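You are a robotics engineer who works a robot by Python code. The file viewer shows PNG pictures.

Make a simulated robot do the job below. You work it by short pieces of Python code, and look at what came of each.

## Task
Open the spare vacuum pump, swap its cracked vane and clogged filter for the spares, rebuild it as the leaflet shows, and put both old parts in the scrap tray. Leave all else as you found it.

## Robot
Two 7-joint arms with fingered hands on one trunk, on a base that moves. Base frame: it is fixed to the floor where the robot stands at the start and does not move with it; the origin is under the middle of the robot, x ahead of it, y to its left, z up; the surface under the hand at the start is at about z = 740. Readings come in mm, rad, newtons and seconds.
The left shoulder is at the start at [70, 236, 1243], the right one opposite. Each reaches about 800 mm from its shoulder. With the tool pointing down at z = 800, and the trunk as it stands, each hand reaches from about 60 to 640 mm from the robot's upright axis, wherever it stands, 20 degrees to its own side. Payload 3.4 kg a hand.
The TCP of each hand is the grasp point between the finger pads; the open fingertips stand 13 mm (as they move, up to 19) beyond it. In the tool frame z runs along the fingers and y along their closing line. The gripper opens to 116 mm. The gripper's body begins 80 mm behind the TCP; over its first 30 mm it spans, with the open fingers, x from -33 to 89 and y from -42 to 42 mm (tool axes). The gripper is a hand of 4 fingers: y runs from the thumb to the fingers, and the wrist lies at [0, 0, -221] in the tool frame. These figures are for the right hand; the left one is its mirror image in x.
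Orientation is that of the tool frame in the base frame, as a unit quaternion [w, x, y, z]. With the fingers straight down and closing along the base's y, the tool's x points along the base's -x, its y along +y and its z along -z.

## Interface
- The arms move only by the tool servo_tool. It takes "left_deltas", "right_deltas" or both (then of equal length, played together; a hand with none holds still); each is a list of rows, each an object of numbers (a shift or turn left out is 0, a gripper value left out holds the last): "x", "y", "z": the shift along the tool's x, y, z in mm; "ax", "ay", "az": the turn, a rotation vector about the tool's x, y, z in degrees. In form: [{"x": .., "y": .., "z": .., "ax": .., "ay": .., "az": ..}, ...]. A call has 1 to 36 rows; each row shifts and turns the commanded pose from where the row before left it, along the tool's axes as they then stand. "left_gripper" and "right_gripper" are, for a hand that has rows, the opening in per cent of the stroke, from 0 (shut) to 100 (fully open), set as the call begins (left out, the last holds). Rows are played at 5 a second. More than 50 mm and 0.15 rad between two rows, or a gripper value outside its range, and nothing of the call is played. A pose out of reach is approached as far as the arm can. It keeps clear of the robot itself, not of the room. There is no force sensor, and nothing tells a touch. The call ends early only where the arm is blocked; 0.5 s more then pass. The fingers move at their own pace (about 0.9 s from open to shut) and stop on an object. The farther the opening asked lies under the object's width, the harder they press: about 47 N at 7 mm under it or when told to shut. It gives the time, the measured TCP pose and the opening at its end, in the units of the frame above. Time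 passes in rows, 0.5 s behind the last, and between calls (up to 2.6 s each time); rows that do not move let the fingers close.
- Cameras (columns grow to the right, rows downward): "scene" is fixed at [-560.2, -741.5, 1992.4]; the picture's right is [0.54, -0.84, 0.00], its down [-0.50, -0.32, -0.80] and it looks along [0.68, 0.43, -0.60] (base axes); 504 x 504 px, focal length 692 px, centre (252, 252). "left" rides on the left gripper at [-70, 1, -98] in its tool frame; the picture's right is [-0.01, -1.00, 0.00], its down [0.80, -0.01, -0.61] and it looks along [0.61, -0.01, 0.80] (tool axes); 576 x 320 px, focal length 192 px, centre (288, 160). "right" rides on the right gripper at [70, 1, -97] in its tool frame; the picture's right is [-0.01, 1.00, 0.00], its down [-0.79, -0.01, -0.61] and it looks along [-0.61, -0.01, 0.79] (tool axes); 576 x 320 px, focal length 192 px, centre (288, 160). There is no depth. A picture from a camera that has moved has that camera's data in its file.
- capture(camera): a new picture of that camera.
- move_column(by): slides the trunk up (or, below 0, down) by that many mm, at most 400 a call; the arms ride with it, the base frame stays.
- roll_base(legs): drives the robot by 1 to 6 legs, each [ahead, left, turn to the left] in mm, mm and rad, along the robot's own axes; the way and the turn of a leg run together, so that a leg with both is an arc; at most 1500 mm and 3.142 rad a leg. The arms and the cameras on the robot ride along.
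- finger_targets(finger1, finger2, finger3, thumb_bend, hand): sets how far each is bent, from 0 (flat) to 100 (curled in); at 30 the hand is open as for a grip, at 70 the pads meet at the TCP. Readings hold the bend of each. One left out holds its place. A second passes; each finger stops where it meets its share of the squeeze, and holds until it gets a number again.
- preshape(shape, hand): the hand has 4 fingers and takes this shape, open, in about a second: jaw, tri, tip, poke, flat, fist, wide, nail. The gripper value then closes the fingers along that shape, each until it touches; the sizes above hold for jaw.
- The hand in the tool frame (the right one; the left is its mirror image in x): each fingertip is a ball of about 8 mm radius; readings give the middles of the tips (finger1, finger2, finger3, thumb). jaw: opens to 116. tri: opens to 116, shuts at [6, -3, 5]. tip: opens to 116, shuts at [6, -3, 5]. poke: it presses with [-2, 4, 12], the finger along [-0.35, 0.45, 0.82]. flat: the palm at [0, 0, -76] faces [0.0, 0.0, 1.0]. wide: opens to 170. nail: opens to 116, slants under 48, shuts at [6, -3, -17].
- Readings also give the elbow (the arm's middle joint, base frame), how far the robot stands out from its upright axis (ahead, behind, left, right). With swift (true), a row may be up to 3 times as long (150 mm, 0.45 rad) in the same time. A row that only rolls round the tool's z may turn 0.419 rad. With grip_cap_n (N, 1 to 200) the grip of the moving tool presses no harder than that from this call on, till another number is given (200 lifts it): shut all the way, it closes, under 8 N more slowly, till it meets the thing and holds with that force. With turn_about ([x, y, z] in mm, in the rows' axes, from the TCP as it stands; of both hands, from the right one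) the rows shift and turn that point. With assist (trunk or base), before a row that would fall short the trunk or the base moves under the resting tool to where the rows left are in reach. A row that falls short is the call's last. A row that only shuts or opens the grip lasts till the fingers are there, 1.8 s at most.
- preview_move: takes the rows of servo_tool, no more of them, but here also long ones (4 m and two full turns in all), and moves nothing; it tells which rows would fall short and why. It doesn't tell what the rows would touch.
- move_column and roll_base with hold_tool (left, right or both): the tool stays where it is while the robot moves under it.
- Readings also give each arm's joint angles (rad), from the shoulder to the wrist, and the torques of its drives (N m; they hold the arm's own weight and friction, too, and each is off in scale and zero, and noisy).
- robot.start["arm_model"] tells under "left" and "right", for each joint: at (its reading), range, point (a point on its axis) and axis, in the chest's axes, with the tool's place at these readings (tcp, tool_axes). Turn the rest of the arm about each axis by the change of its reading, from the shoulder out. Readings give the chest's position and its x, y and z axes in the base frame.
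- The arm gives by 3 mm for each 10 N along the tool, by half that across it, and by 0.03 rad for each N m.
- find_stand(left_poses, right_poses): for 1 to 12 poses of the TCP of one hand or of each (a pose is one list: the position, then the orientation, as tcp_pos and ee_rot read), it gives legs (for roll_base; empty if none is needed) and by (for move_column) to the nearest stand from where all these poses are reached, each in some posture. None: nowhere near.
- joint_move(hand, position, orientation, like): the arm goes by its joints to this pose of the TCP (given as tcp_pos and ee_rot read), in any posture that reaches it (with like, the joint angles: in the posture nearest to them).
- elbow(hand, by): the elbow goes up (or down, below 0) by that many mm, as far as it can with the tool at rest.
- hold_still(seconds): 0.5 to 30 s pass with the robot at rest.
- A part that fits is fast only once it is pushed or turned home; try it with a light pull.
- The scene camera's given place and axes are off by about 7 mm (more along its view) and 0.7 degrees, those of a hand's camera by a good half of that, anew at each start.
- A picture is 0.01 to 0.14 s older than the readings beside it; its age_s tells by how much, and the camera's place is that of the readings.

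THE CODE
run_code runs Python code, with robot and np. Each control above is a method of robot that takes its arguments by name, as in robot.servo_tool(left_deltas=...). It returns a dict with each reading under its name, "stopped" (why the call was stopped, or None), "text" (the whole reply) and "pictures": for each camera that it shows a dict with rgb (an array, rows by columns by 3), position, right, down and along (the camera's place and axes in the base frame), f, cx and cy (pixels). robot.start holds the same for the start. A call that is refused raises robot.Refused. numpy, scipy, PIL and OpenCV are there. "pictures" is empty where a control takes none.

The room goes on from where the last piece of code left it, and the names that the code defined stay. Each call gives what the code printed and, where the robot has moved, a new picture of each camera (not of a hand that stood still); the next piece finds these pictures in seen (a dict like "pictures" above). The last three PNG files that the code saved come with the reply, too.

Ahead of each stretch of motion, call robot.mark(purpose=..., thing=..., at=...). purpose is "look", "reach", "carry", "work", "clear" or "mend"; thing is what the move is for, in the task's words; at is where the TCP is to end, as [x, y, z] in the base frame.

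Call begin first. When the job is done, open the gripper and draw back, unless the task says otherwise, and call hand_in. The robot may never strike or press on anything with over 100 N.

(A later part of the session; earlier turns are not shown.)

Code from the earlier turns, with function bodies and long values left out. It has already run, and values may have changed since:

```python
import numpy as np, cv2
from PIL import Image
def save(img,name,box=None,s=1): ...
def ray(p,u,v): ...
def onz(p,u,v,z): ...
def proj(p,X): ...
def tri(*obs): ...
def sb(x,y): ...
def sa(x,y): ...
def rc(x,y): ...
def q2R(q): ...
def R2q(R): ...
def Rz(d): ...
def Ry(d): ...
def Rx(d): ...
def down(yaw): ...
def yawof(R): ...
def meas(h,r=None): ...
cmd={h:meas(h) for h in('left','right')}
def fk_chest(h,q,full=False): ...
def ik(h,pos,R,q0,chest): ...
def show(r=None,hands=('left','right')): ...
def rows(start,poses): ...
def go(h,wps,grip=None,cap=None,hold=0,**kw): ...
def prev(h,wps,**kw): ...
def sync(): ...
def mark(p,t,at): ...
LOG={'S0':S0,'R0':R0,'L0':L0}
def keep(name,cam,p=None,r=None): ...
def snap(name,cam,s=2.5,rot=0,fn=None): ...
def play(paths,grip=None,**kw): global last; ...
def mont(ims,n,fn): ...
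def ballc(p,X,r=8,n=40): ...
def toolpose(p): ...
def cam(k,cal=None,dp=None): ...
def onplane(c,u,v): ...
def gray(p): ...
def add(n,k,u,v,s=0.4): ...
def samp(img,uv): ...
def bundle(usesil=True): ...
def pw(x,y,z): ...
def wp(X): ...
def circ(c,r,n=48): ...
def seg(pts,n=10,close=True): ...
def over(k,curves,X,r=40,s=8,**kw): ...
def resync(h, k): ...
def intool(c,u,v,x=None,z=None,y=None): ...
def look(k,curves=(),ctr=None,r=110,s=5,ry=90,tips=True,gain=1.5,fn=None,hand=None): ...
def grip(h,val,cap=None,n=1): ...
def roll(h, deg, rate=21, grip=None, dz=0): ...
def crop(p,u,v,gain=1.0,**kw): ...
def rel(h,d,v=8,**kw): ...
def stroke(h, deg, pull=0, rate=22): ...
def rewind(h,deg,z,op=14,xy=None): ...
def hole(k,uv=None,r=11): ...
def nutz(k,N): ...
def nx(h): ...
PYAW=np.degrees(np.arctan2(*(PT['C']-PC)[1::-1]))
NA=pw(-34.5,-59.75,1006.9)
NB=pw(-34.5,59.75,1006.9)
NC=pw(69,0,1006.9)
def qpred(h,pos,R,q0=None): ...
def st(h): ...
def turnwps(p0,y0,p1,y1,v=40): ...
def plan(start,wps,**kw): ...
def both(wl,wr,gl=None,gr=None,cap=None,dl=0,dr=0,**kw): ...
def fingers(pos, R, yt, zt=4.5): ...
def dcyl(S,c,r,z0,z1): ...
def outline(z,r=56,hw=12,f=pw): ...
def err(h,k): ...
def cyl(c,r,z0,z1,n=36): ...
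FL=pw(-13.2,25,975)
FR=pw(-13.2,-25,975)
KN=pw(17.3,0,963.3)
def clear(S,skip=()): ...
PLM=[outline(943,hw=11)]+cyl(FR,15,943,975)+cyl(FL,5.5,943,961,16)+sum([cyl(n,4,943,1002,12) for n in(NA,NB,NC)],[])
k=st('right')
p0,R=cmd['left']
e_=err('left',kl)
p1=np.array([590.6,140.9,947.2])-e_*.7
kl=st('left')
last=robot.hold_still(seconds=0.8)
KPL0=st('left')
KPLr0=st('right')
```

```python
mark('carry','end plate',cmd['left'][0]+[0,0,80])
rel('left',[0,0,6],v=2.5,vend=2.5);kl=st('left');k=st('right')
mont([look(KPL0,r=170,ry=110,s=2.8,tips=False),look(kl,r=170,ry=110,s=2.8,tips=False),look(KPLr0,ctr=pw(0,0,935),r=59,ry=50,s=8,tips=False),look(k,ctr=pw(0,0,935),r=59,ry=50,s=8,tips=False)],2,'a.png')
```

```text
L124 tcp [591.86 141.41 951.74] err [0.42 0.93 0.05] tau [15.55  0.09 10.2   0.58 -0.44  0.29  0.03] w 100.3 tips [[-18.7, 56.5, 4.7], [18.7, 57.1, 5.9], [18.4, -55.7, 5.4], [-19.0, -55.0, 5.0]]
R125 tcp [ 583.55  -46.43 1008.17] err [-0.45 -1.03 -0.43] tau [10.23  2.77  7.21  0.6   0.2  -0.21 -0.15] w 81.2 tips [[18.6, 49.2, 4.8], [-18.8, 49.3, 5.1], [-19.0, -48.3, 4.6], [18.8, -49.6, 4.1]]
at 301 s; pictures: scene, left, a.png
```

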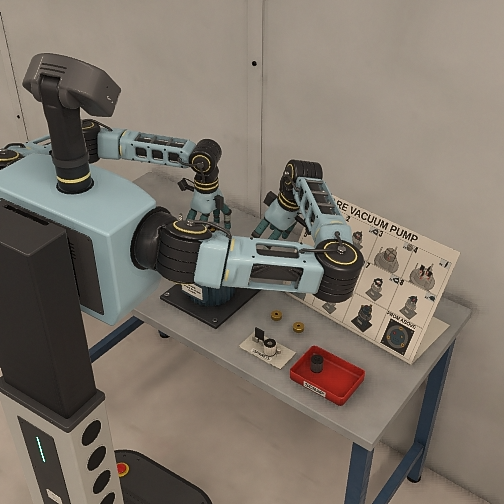

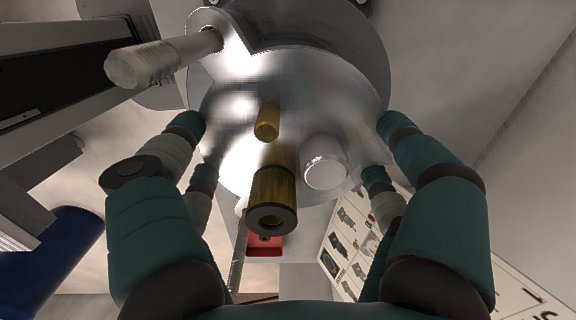

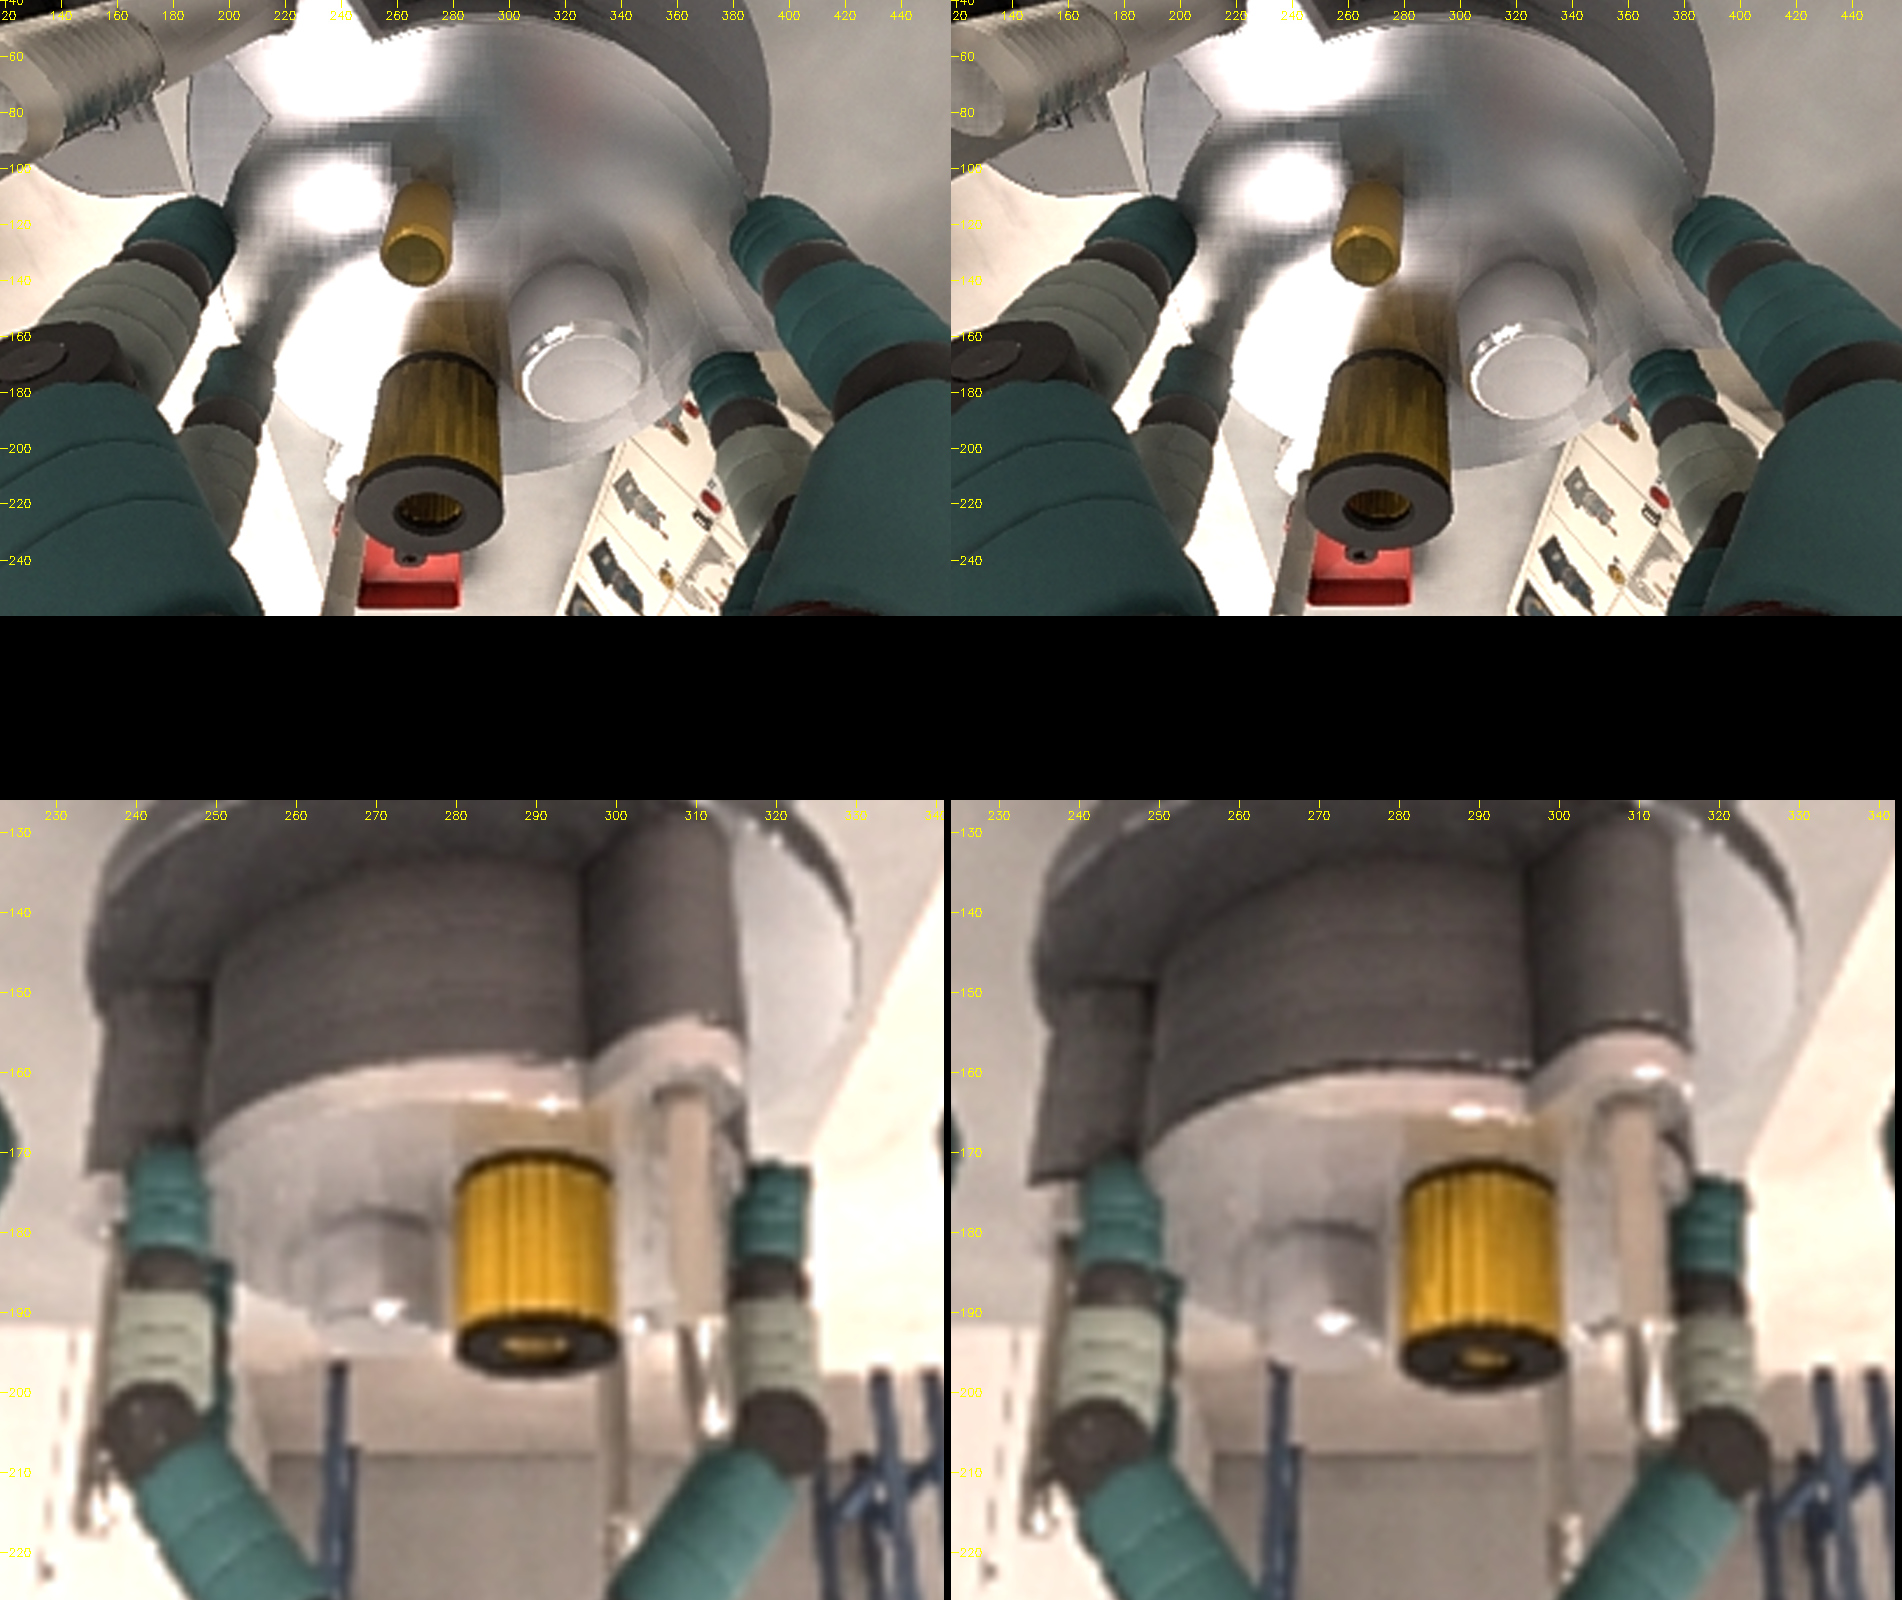

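```python
def shift(k0,k1,uv,r=12,m=8):
    g0,g1=gray(LOG[k0]),gray(LOG[k1]);u,v=int(uv[0]),int(uv[1])
    up=4;T=cv2.resize(g0[v-r:v+r+1,u-r:u+r+1],None,fx=up,fy=up,interpolation=cv2.INTER_CUBIC);W=cv2.resize(g1[v-r-m:v+r+m+1,u-r-m:u+r+m+1],None,fx=up,fy=up,interpolation=cv2.INTER_CUBIC)
    sc=cv2.matchTemplate(W,T,cv2.TM_CCOEFF_NORMED);y,x=np.unravel_index(sc.argmax(),sc.shape)
    if 0<x<sc.shape[1]-1 and 0<y<sc.shape[0]-1:
        x=x+.5*(sc[y,x-1]-sc[y,x+1])/(sc[y,x-1]-2*sc[y,x]+sc[y,x+1]);xi=int(round(x));y=y+.5*(sc[y-1,xi]-sc[y+1,xi])/(sc[y-1,xi]-2*sc[y,xi]+sc[y+1,xi])
    return np.array([x/up-m,y/up-m,sc.max()])
PF=[(271,220),(266,132),(326,172)]
print([shift(KPL0,kl,uv) for uv in PF]);k1=kl
rel('left',[-.5,0,12],v=3,vend=2.5);kl=st('left');k=st('right')
print([shift(k1,kl,uv) for uv in PF]);k2=kl
last=robot.hold_still(seconds=3);kl=st('left')
print([shift(k2,kl,uv) for uv in PF])
mont([look(kl,r=170,ry=110,s=2.8,tips=False),look(k,ctr=pw(0,0,945),r=59,ry=50,s=8,tips=False)],2,'a.png')
```

```text
[array([-0.59, -1.2 ,  0.93]), array([-0.24,  0.03,  0.97]), array([-1.05, -0.03,  0.87])]
L126 tcp [590.86 141.77 963.69] err [-0.08  1.28 -0.  ] tau [14.76 -0.25 10.38  0.63 -0.01  0.21  0.  ] w 100.3 tips [[-18.7, 56.5, 4.7], [18.7, 57.1, 5.9], [18.4, -55.7, 5.4], [-19.0, -55.0, 5.0]]
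R127 tcp [ 583.64  -46.09 1008.07] err [-0.36 -0.69 -0.53] tau [10.05  2.79  7.1   1.    0.17 -0.21 -0.17] w 81.2 tips [[18.6, 49.2, 4.8], [-18.8, 49.3, 5.1], [-19.0, -48.3, 4.6], [18.8, -49.6, 4.1]]
[array([ 0.03, -0.2 ,  0.94]), array([ 0.23, -0.9 ,  0.97]), array([ 0.4 , -0.82,  0.89])]
L128 tcp [590.81 141.67 964.83] err [-0.13  1.18  1.14] tau [14.6  -0.79 10.25  0.69 -0.15  0.12  0.04] w 100.3 tips [[-18.7, 56.5, 4.7], [18.7, 57.1, 5.9], [18.4, -55.7, 5.4], [-19.0, -55.0, 5.0]]
[array([ 0.02, -0.01,  0.99]), array([ 0.  , -0.08,  0.99]), array([-0.12, -0.33,  0.9 ])]
at 305 s; pictures: scene, left, a.png
```

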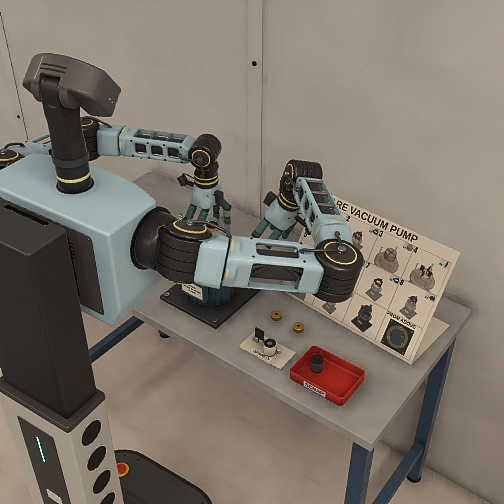

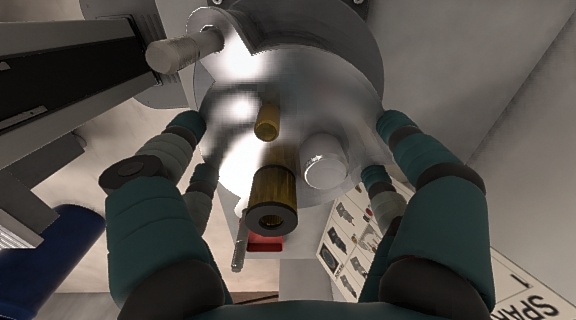

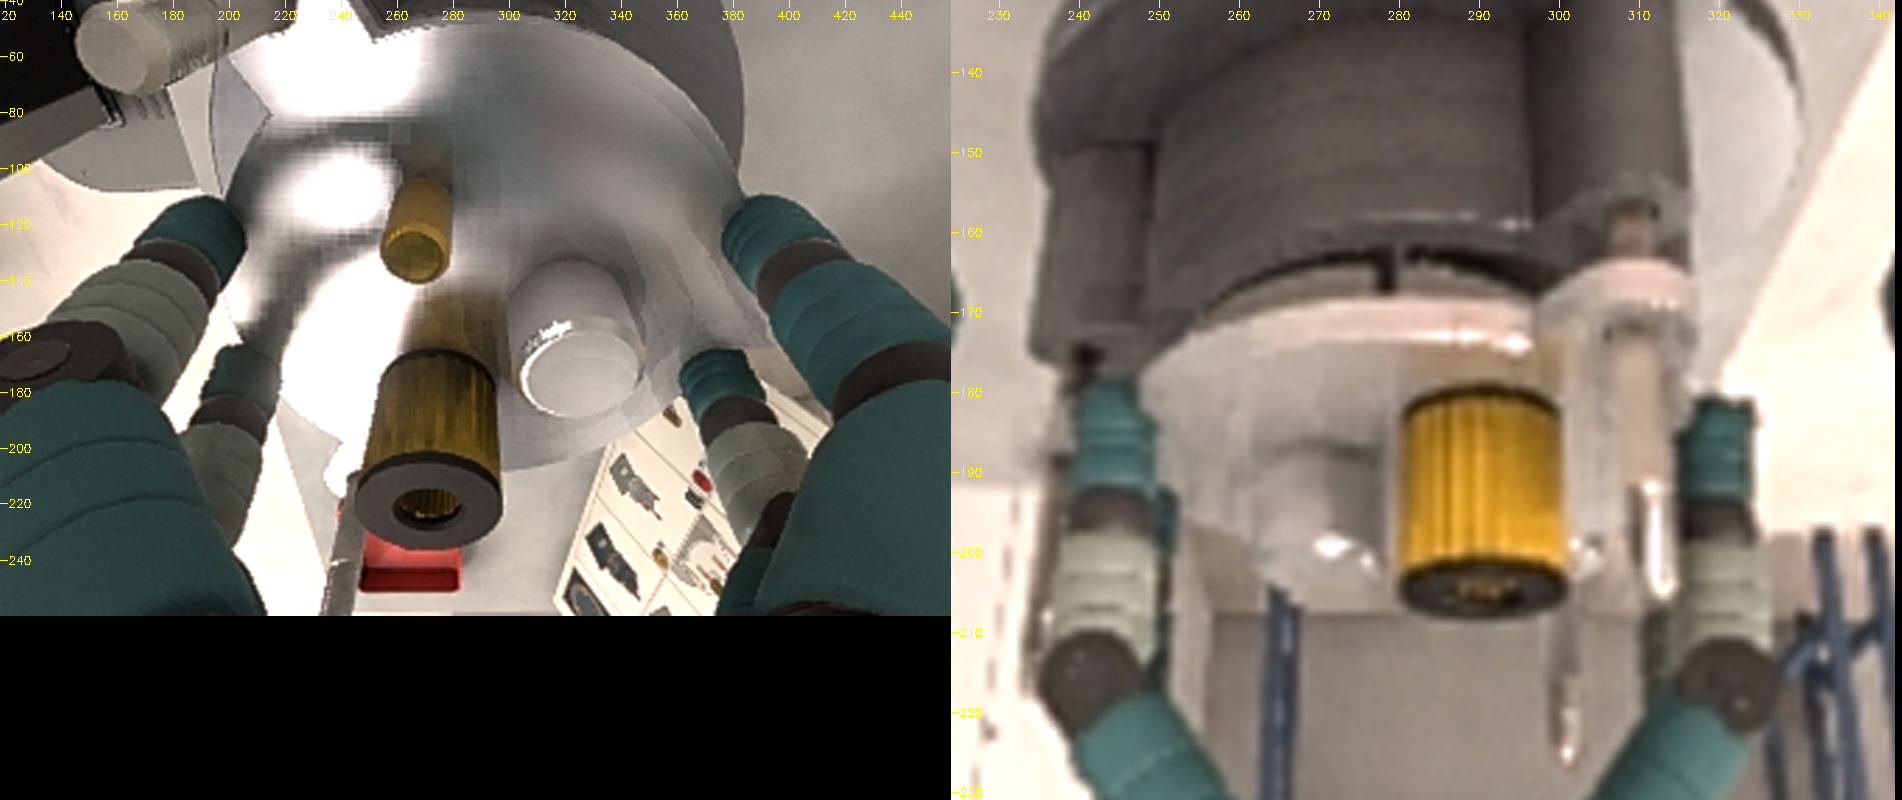

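```python
KPL1=kl;p0,R=cmd['left']
PARK=np.array([592,345,1020.])
mark('carry','end plate',PARK)
go('left',[(p0+[0,0,64],R,5)],vend=4);kl=st('left');KPL2=kl;KPLr2=st('right');CMDPL2=cmd['left']
print([shift(KPL1,kl,uv) for uv in PF])
mont([look(kl,r=170,ry=130,s=2.8,tips=False),look(KPLr2,ctr=pw(0,0,975),r=62,ry=60,s=7,tips=False)],2,'a.png')
```

```text
L129 tcp [ 590.1   140.86 1028.04] err [-0.85  0.37  0.35] tau [13.68 -0.92  9.12  0.27  0.07  0.17  0.03] w 97.8 tips [[-19.4, 56.5, 5.6], [19.2, 55.8, 5.2], [18.9, -55.9, 5.2], [-19.1, -55.8, 4.8]]
R130 tcp [ 583.54  -46.19 1008.12] err [-0.46 -0.79 -0.48] tau [10.11  2.58  7.22  0.59  0.19 -0.24 -0.17] w 81.2 tips [[18.6, 49.2, 4.8], [-18.8, 49.3, 5.1], [-19.0, -48.3, 4.6], [18.8, -49.6, 4.1]]
[array([-0.51,  4.51,  0.49]), array([0.78, 6.51, 0.27]), array([ 8.  , -0.75,  0.52])]
at 308 s; pictures: scene, left, a.png
```

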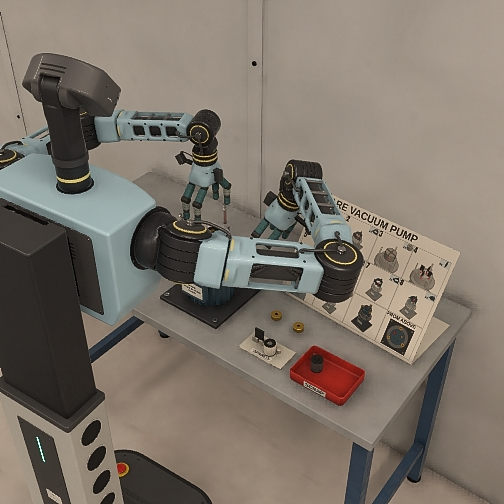

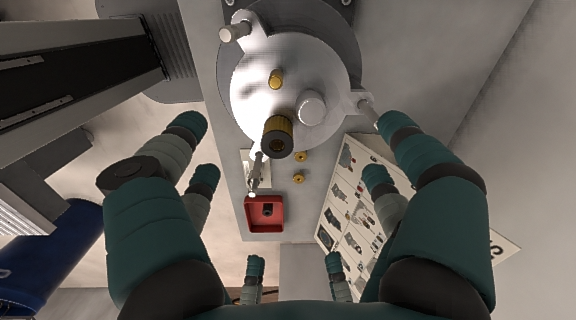

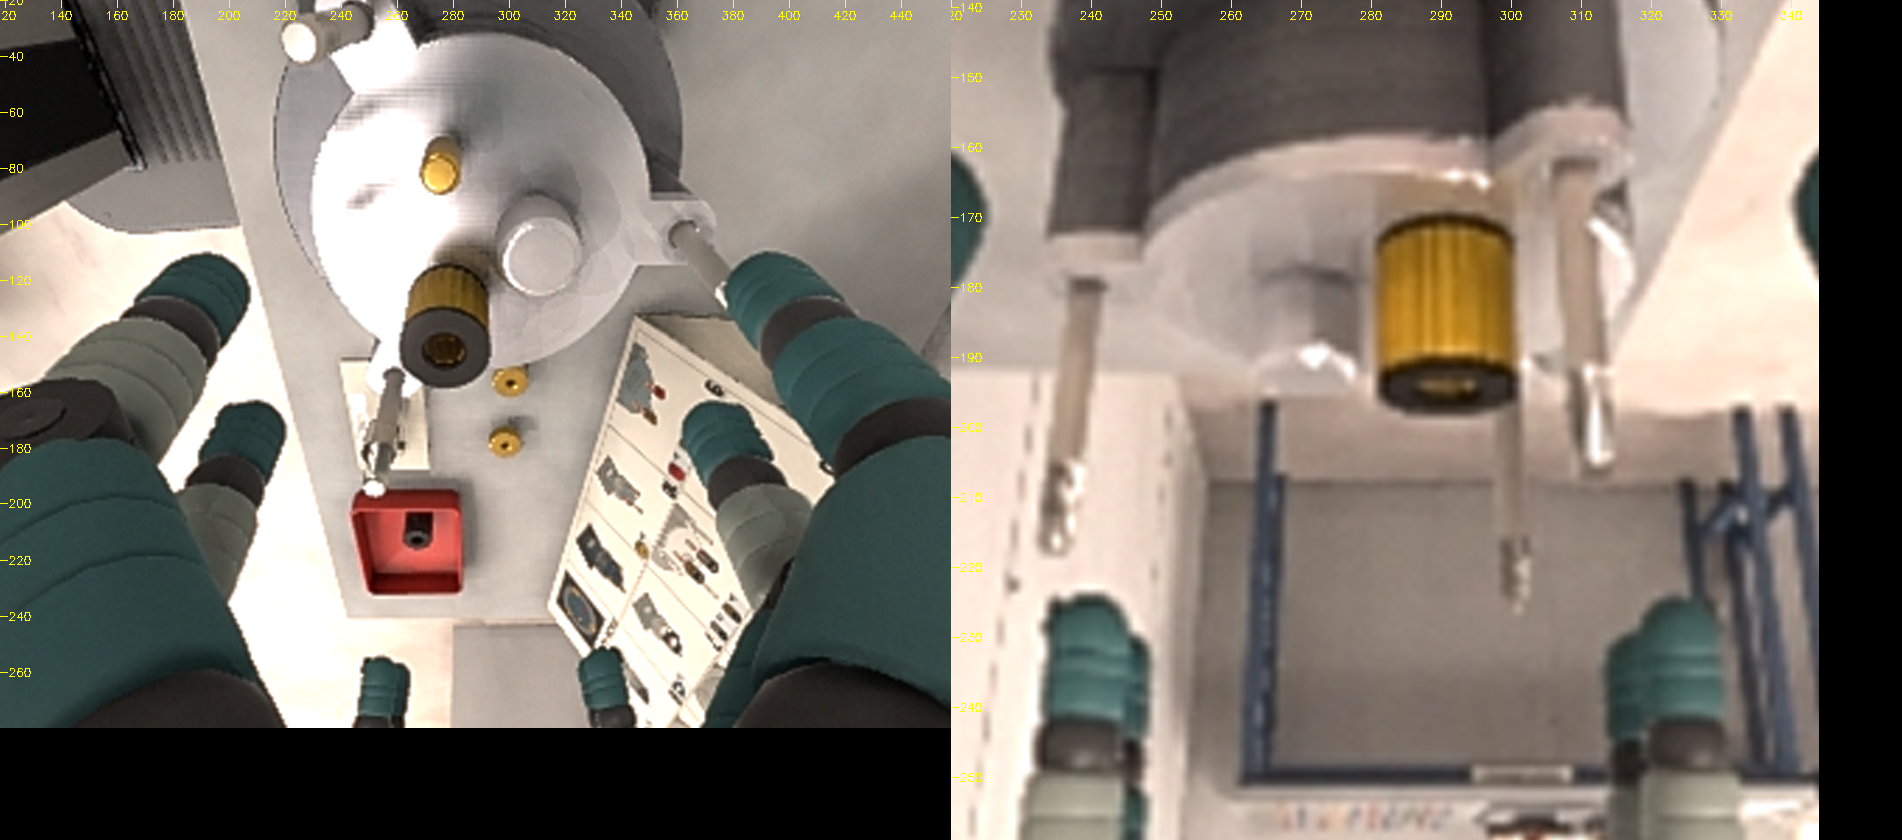

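```python
SPG=pw(-13.2,25,961)
def clear2(S):
    ob=dict(SP=(SPG,5.5,943,961),FR=(FR,15,943,975),A=(NA,4,900,1002),B=(NB,4,900,1002),C=(NC,4,900,1002))
    return {n:round(float(dcyl(S,*o)),1) for n,o in ob.items()}
for a in(15,18,20,22,25):
    R=down(90-a+PYAW);pos=np.r_[KN[:2],956]-R@[19,0,0]
    print(a,wp(pos),clear2(fingers(pos,R,23)),clear2(fingers(pos,R,14)))
mont([look(kl,PLM+cyl(KN,12,943,963),ctr=pw(0,0,943),r=100,ry=95,s=5,tips=False),look('L105',cyl(KN,12,943,963),ctr=KN,r=45,ry=45,s=10,tips=False)],2,'a.png')
```

```text
15 [ 22.22  18.35 956.  ] {'SP': 4.1, 'FR': 9.1, 'A': 56.7, 'B': 7.5, 'C': -0.0} {'SP': 8.0, 'FR': 8.4, 'A': 56.4, 'B': 12.1, 'C': 2.4}
18 [ 23.17  18.07 956.  ] {'SP': 2.8, 'FR': 10.4, 'A': 58.8, 'B': 9.0, 'C': 2.2} {'SP': 7.1, 'FR': 9.8, 'A': 58.3, 'B': 13.7, 'C': 4.1}
20 [ 23.8   17.85 956.  ] {'SP': 1.9, 'FR': 11.2, 'A': 60.2, 'B': 10.2, 'C': 3.7} {'SP': 6.6, 'FR': 10.6, 'A': 59.6, 'B': 14.9, 'C': 5.3}
22 [ 24.42  17.62 956.  ] {'SP': 1.1, 'FR': 12.0, 'A': 61.6, 'B': 11.5, 'C': 4.5} {'SP': 6.1, 'FR': 11.4, 'A': 60.9, 'B': 16.3, 'C': 5.9}
25 [ 25.33  17.22 956.  ] {'SP': 0.0, 'FR': 13.2, 'A': 63.6, 'B': 13.8, 'C': 1.8} {'SP': 5.4, 'FR': 12.4, 'A': 62.8, 'B': 18.5, 'C': 3.2}
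at 308 s; pictures: a.png
```

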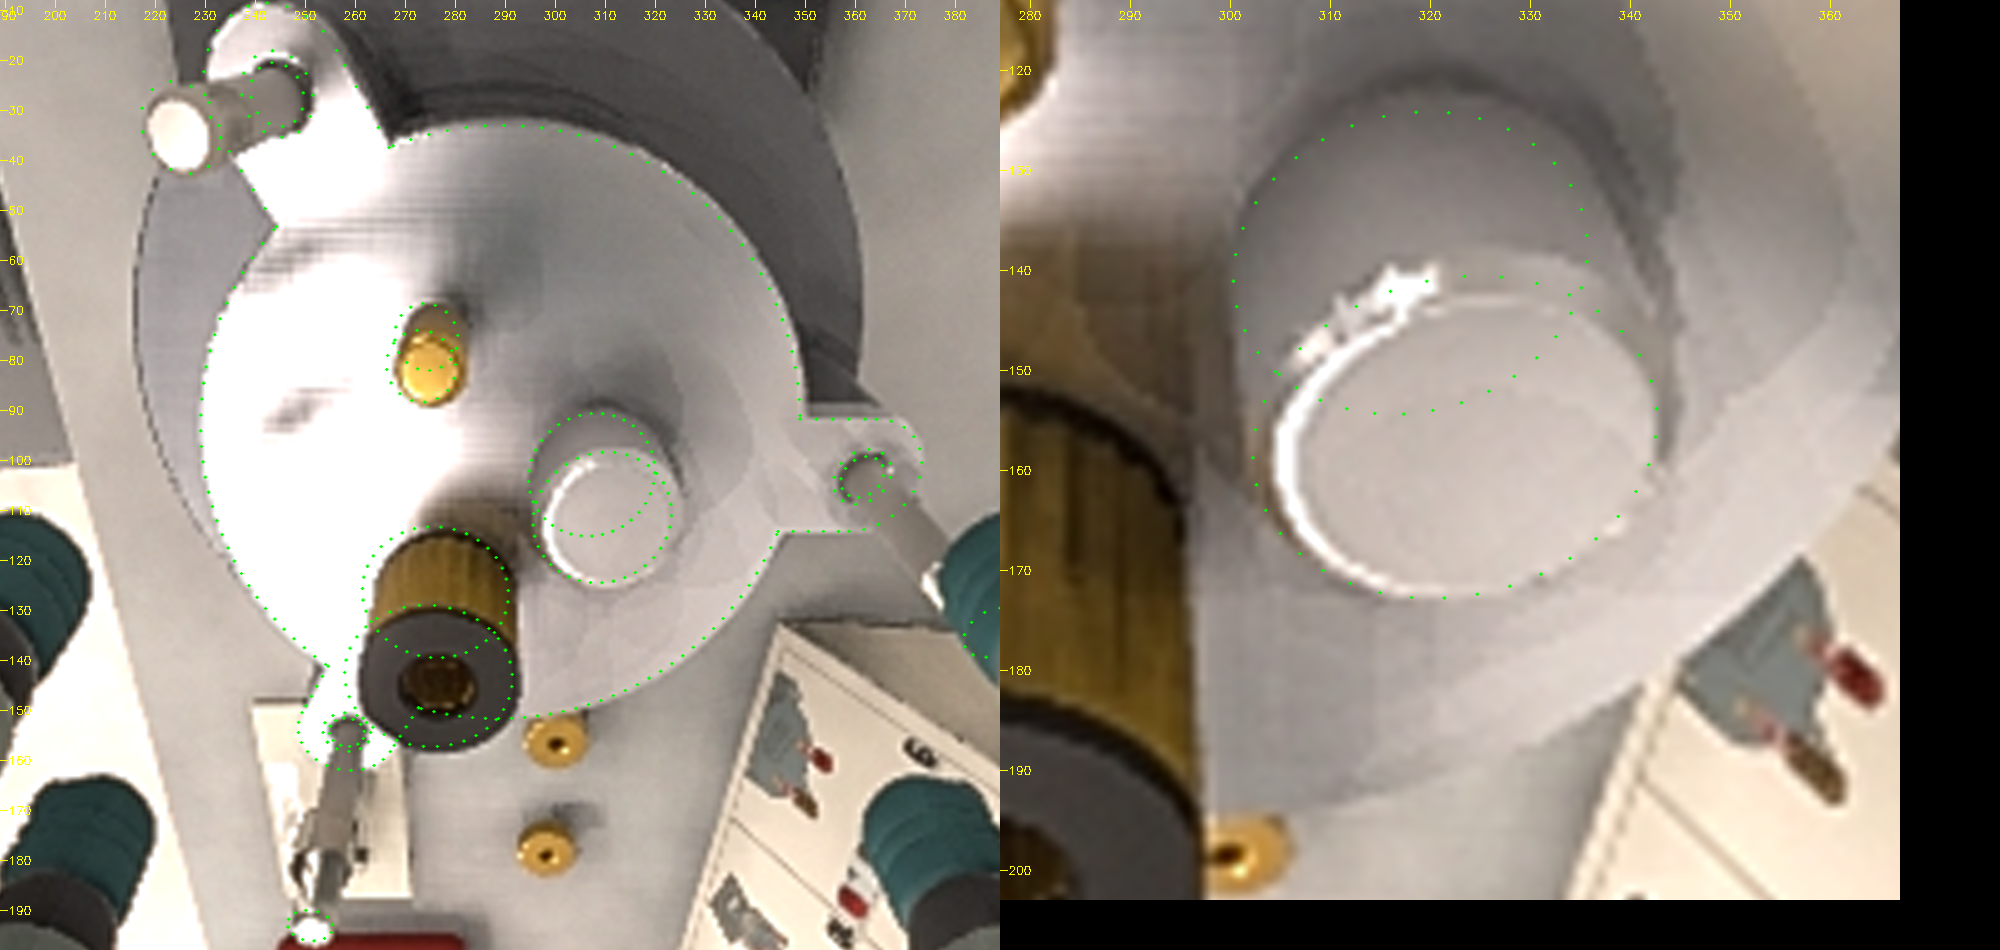

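```python
KN=pw(18,0,963);RK=down(70+PYAW);GK=np.r_[KN[:2],956]-RK@[19,0,0];print(GK)
mark('mend','end plate',GK)
last=robot.preshape(shape='jaw',hand='left')
e_=err('left',kl)
go('left',[(GK-e_+[0,0,62],RK,10),(GK-e_+[0,0,22],RK,9)],grip=27.5,cap=25,vend=5);kl=st('left');k=st('right')
PLM=[outline(943,hw=11)]+cyl(FR,15,943,975)+cyl(FL,5.5,943,961,16)+sum([cyl(n,4,943,1002,12) for n in(NA,NB,NC)],[])+cyl(KN,13,943,961.5)
mont([look(kl,PLM,r=130,ry=110,s=4),look(k,PLM,ctr=pw(0,0,970),r=59,ry=50,s=8,hand=kl)],2,'a.png')
```

```text
[616.08 156.83 956.  ]
L131 tcp [616.61 156.62 979.39] err [-0.32  0.16  1.74] tau [13.32 -0.05  8.55  0.69 -0.12 -0.12  0.02] w 31.9 tips [[-19.3, 24.4, 5.6], [19.3, 24.1, 3.1], [19.0, -24.2, 5.2], [-19.0, -23.6, 5.1]]
R132 tcp [ 583.54  -46.09 1008.16] err [-0.46 -0.69 -0.44] tau [10.02  2.52  7.27  0.64  0.18 -0.24 -0.14] w 81.2 tips [[18.6, 49.2, 4.8], [-18.8, 49.3, 5.1], [-19.0, -48.3, 4.6], [18.8, -49.6, 4.1]]
at 312 s; pictures: scene, left
```

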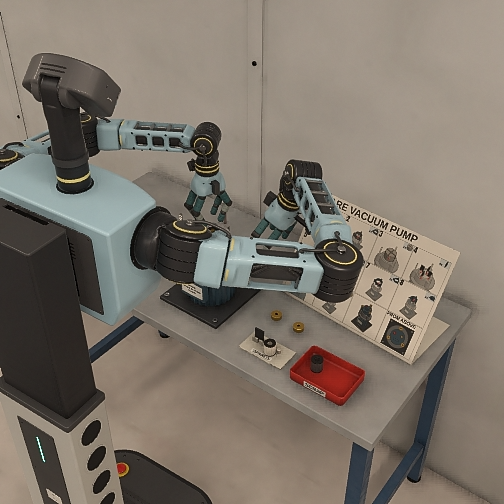

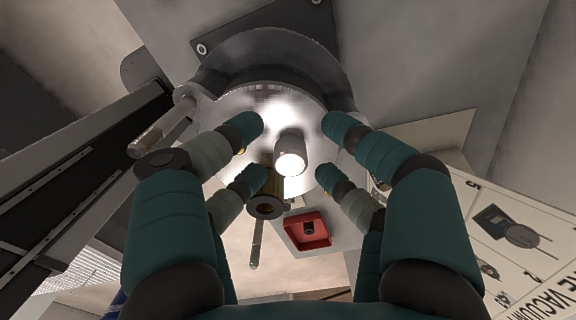

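View /workdir/runs/start0/a.png

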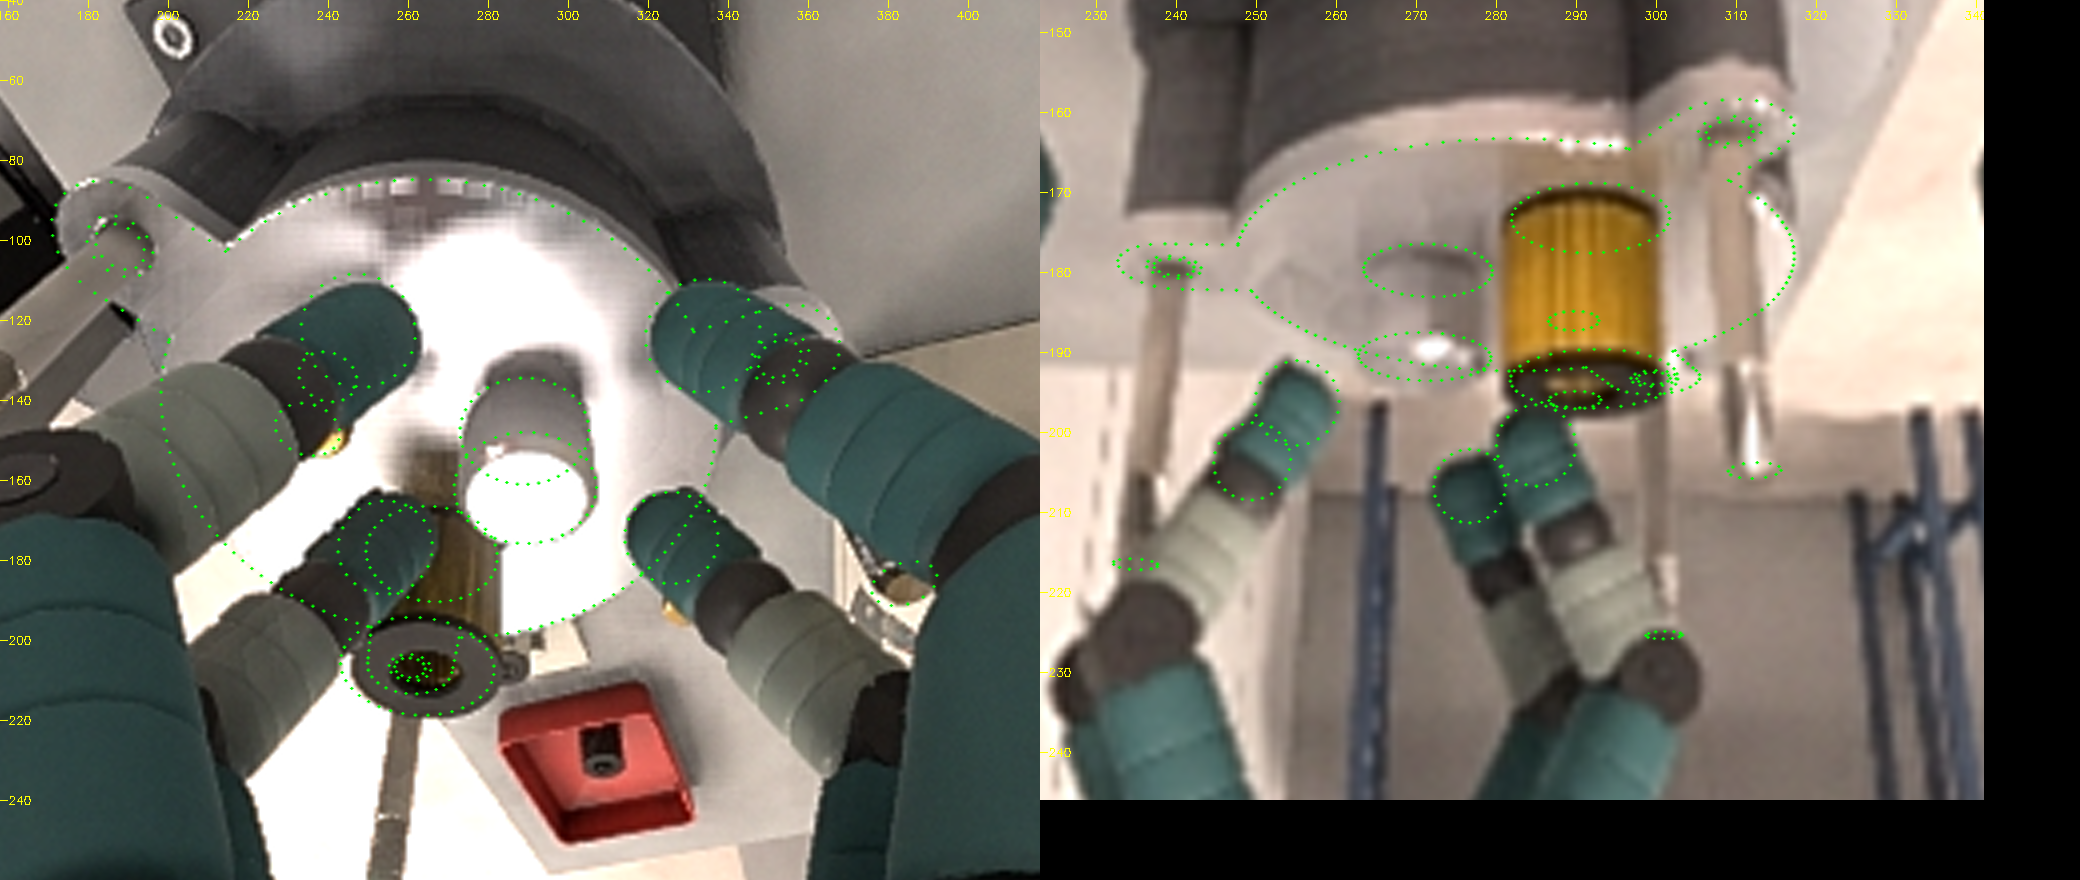

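```python
rel('left',[-.5,.2,-23.3],v=7,vend=2.5);k0=st('left')
grip('left',12,cap=25);st('left')
play({'left':[cmd['left']]*2});KPL0=st('left');KPLr0=st('right');CMDPL=cmd['left']
mark('carry','end plate',cmd['left'][0]+[0,0,80])
rel('left',[0,0,9],v=3,vend=2.5);kl=st('left');k=st('right')
mont([look(KPL0,r=170,ry=110,s=2.8,tips=False),look(kl,r=170,ry=110,s=2.8,tips=False),look(KPLr0,ctr=pw(0,0,945),r=59,ry=45,s=8,tips=False),look(k,ctr=pw(0,0,945),r=59,ry=45,s=8,tips=False)],2,'a.png')
```

```text
L133 tcp [617.01 157.26 956.67] err [0.57 0.59 2.31] tau [12.41 -1.19  7.51  0.81  0.1  -0.17  0.06] w 31.9 tips [[-19.3, 24.4, 5.6], [19.3, 24.1, 3.1], [19.8, -22.3, 4.6], [-19.0, -23.6, 5.1]]
L134 tcp [615.8  156.45 956.2 ] err [-0.63 -0.22  1.84] tau [12.16 -0.29  6.94  0.53 -0.06  0.52 -0.01] w 17.4 tips [[-18.7, 4.4, -1.8], [19.2, 19.2, 3.9], [20.0, -16.5, 3.8], [-19.2, -6.8, 0.1]]
L135 tcp [615.46 156.27 957.54] err [-0.97 -0.39  3.19] tau [12.18 -0.07  6.44  0.17 -0.12  0.26 -0.02] w 13.0 tips [[-18.4, 12.4, 3.8], [18.9, 16.1, 5.2], [19.8, -16.0, 4.8], [-18.1, -13.8, 3.6]]
R136 tcp [ 583.1   -46.09 1008.36] err [-0.9  -0.69 -0.24] tau [10.06  2.07  7.29  0.44  0.18 -0.22 -0.18] w 81.2 tips [[18.6, 49.2, 4.8], [-18.8, 49.3, 5.1], [-19.0, -48.3, 4.6], [18.8, -49.6, 4.1]]
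L137 tcp [615.93 157.66 964.87] err [-0.5   1.    1.52] tau [13.26 -1.33  8.65  0.36 -0.09 -0.47  0.09] w 13.9 tips [[-19.4, 15.2, 4.6], [19.0, 15.8, 4.8], [19.8, -16.0, 4.8], [-19.4, -13.4, 5.1]]
R138 tcp [ 583.72  -45.81 1008.44] err [-0.28 -0.41 -0.16] tau [ 9.96  2.89  7.31  0.63  0.15 -0.23 -0.16] w 81.2 tips [[18.6, 49.2, 4.8], [-18.8, 49.3, 5.1], [-19.0, -48.3, 4.6], [18.8, -49.6, 4.1]]
at 316 s; pictures: scene, left, a.png
```

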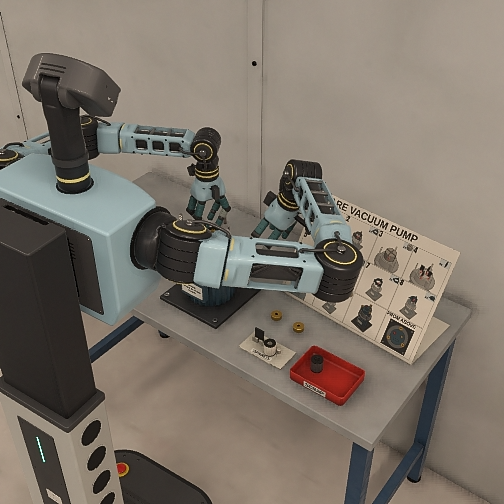

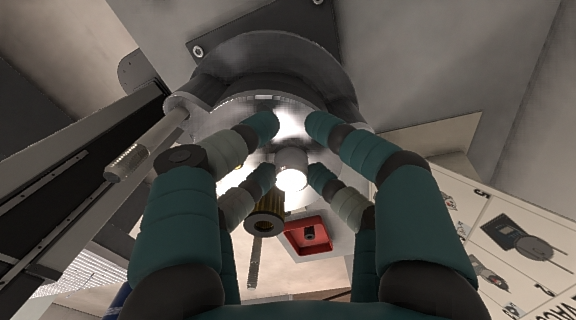

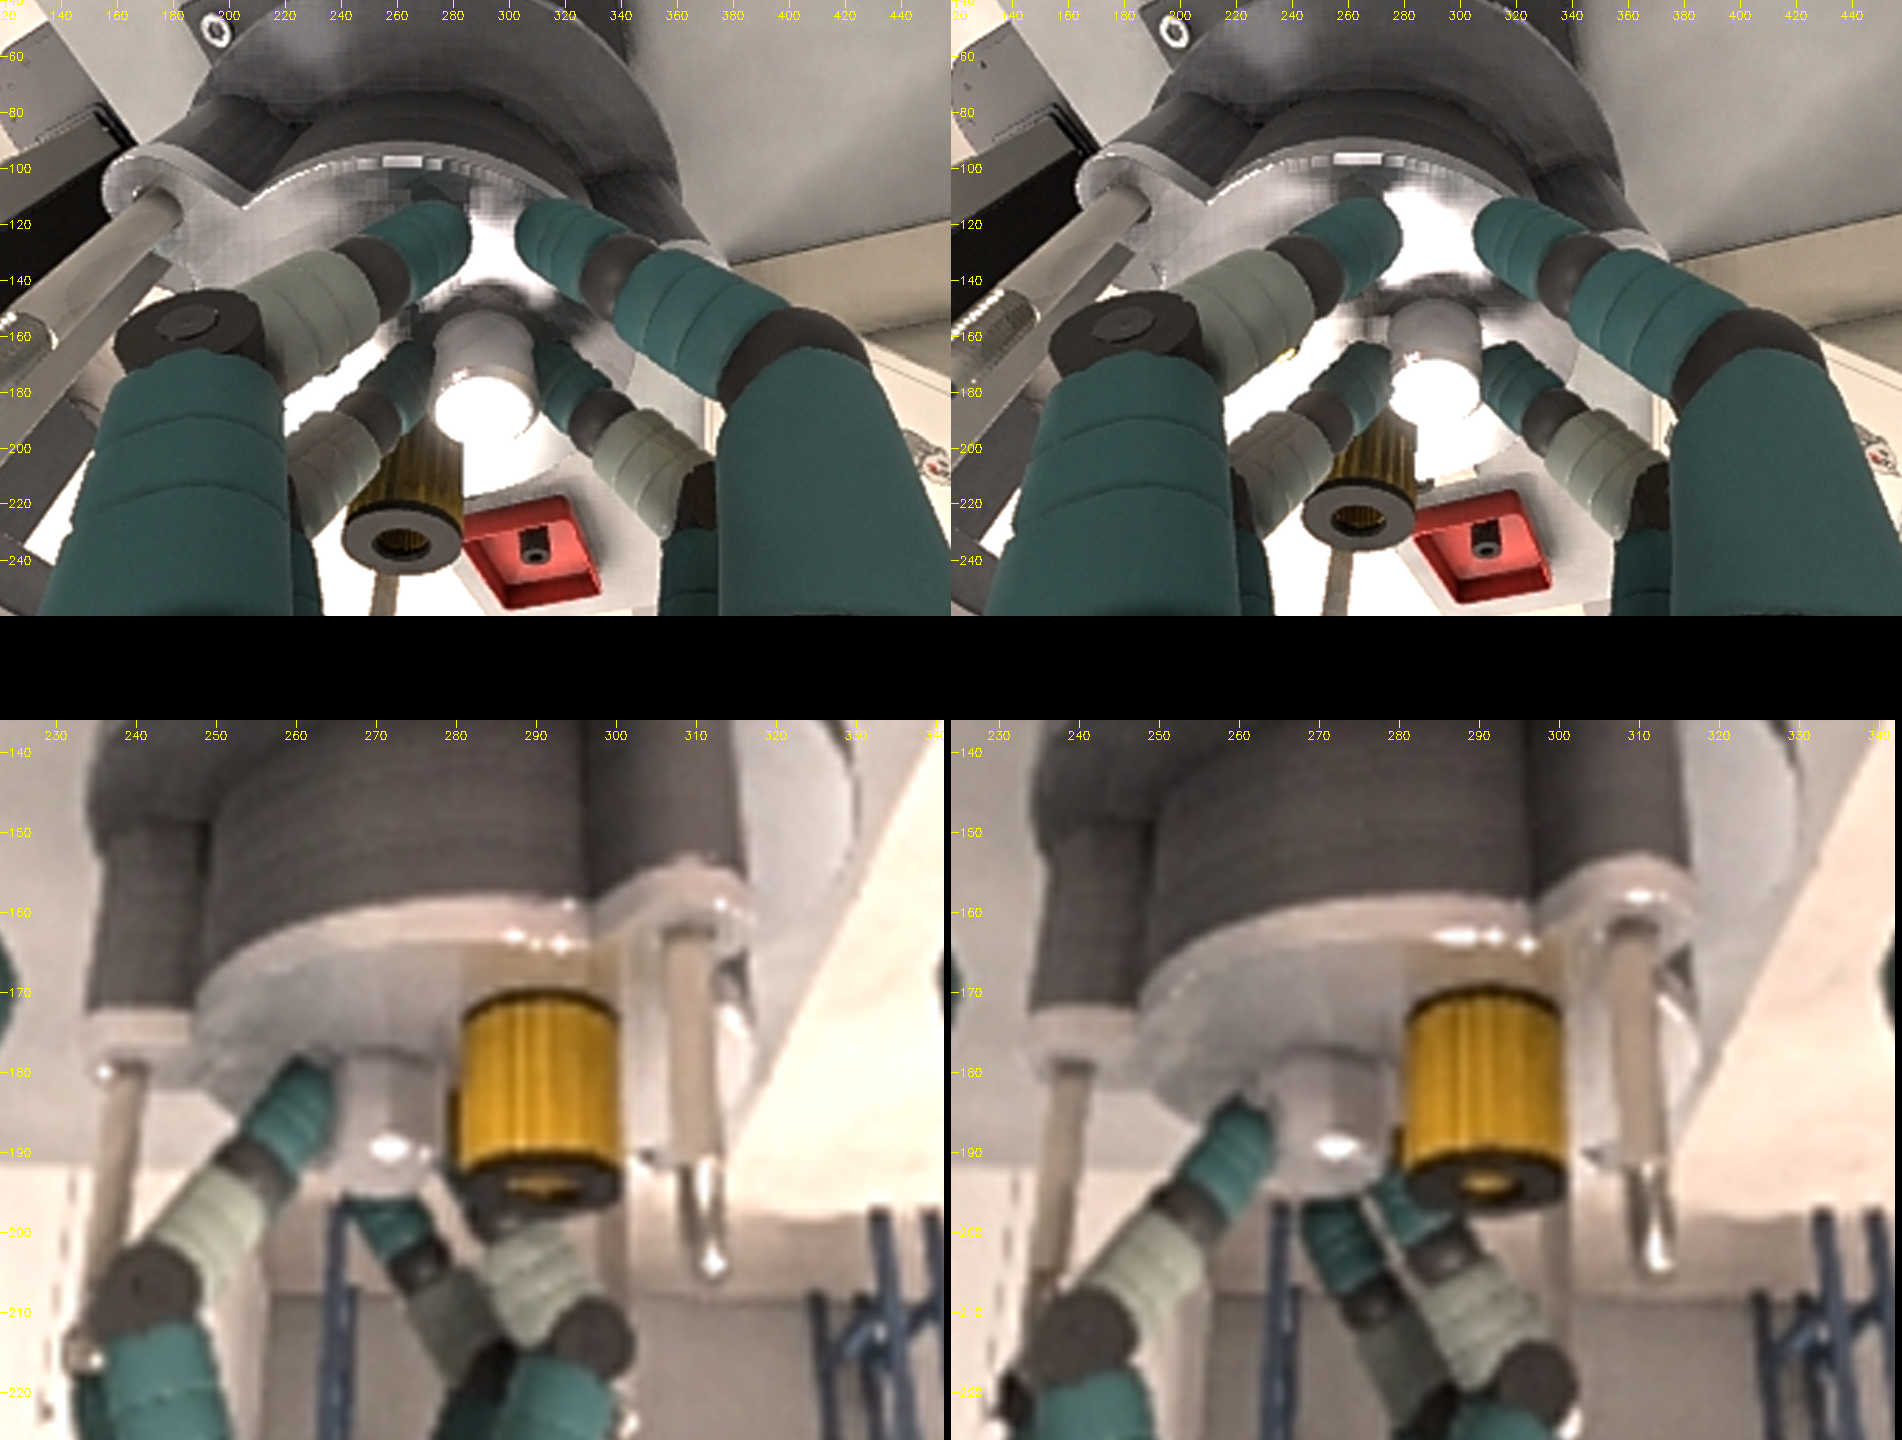

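```python
import inspect
k=st('left'); kr=st('right')
print(k,kr)
```

```text
L139 tcp [615.93 157.66 964.87] err [-0.5   1.    1.52] tau [13.26 -1.33  8.65  0.36 -0.09 -0.47  0.09] w 13.9 tips [[-19.4, 15.2, 4.6], [19.0, 15.8, 4.8], [19.8, -16.0, 4.8], [-19.4, -13.4, 5.1]]
R140 tcp [ 583.72  -45.81 1008.44] err [-0.28 -0.41 -0.16] tau [ 9.96  2.89  7.31  0.63  0.15 -0.23 -0.16] w 81.2 tips [[18.6, 49.2, 4.8], [-18.8, 49.3, 5.1], [-19.0, -48.3, 4.6], [18.8, -49.6, 4.1]]
L139 R140
at 316 s; pictures: none, as the robot has not moved
```

```python
for n,kk in (('a',k),('b',kr)):
    c=cam(kk); Image.fromarray(c['rgb']).resize((1728,960),Image.LANCZOS).save(f'/tmp/{n}.png')
s=robot.capture(camera='scene')['pictures']['scene']
Image.fromarray(s['rgb']).resize((1512,1512),Image.LANCZOS).save('/tmp/c.png')
print(last['text'])
```

```text
time: 316.3
left_tcp_pos: [617.0, 158.1, 965.5]
left_ee_rot: [-0.003, -0.544, 0.839, 0.002]
left_grip_width: 13.9
left_shape: jaw
left_bend: [65.0, 64.0, 64.0, 65.0]
left_fingertips: [[-19.4, 15.2, 4.6], [19.0, 15.8, 4.8], [19.8, -16.0, 4.8], [-19.4, -13.4, 5.1]]
left_joint angles: [1.405, 0.3, -1.518, 1.435, -1.724, 1.555, 0.709]
left_joint torques: [13.26, -1.33, 8.65, 0.36, -0.09, -0.47, 0.09]
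left_elbow: [458.2, 420.9, 1195.8]
right_tcp_pos: [584.2, -44.9, 1008.6]
right_ee_rot: [0.135, -0.692, 0.696, 0.136]
right_grip_width: 81.2
right_shape: jaw
right_bend: [42.0, 42.0, 43.0, 43.0]
right_fingertips: [[18.6, 49.2, 4.8], [-18.8, 49.3, 5.1], [-19.0, -48.3, 4.6], [18.8, -49.6, 4.1]]
right_joint angles: [1.211, 1.037, -1.223, 1.881, -1.466, 1.379, 0.798]
right_joint torques: [9.96, 2.89, 7.31, 0.63, 0.15, -0.23, -0.16]
right_elbow: [351.9, -329.3, 1193.4]
left joints allow a turn about the tool's z of: [3.665, -2.269]
trunk travel left (down, up): [-747.0, 193.0]
robot x, y, heading: [128.6, 126.6, 0.007]
stands out: [554.0, 263.0, 352.0, 530.0]
chest position: [127.6, 128.9, 1239.8]
chest axes: [[1.0, 0.0027, -0.0029], [-0.0027, 1.0, 0.0006], [0.0029, -0.0006, 1.0]]
at 316 s; pictures: a.png, b.png, c.png
```

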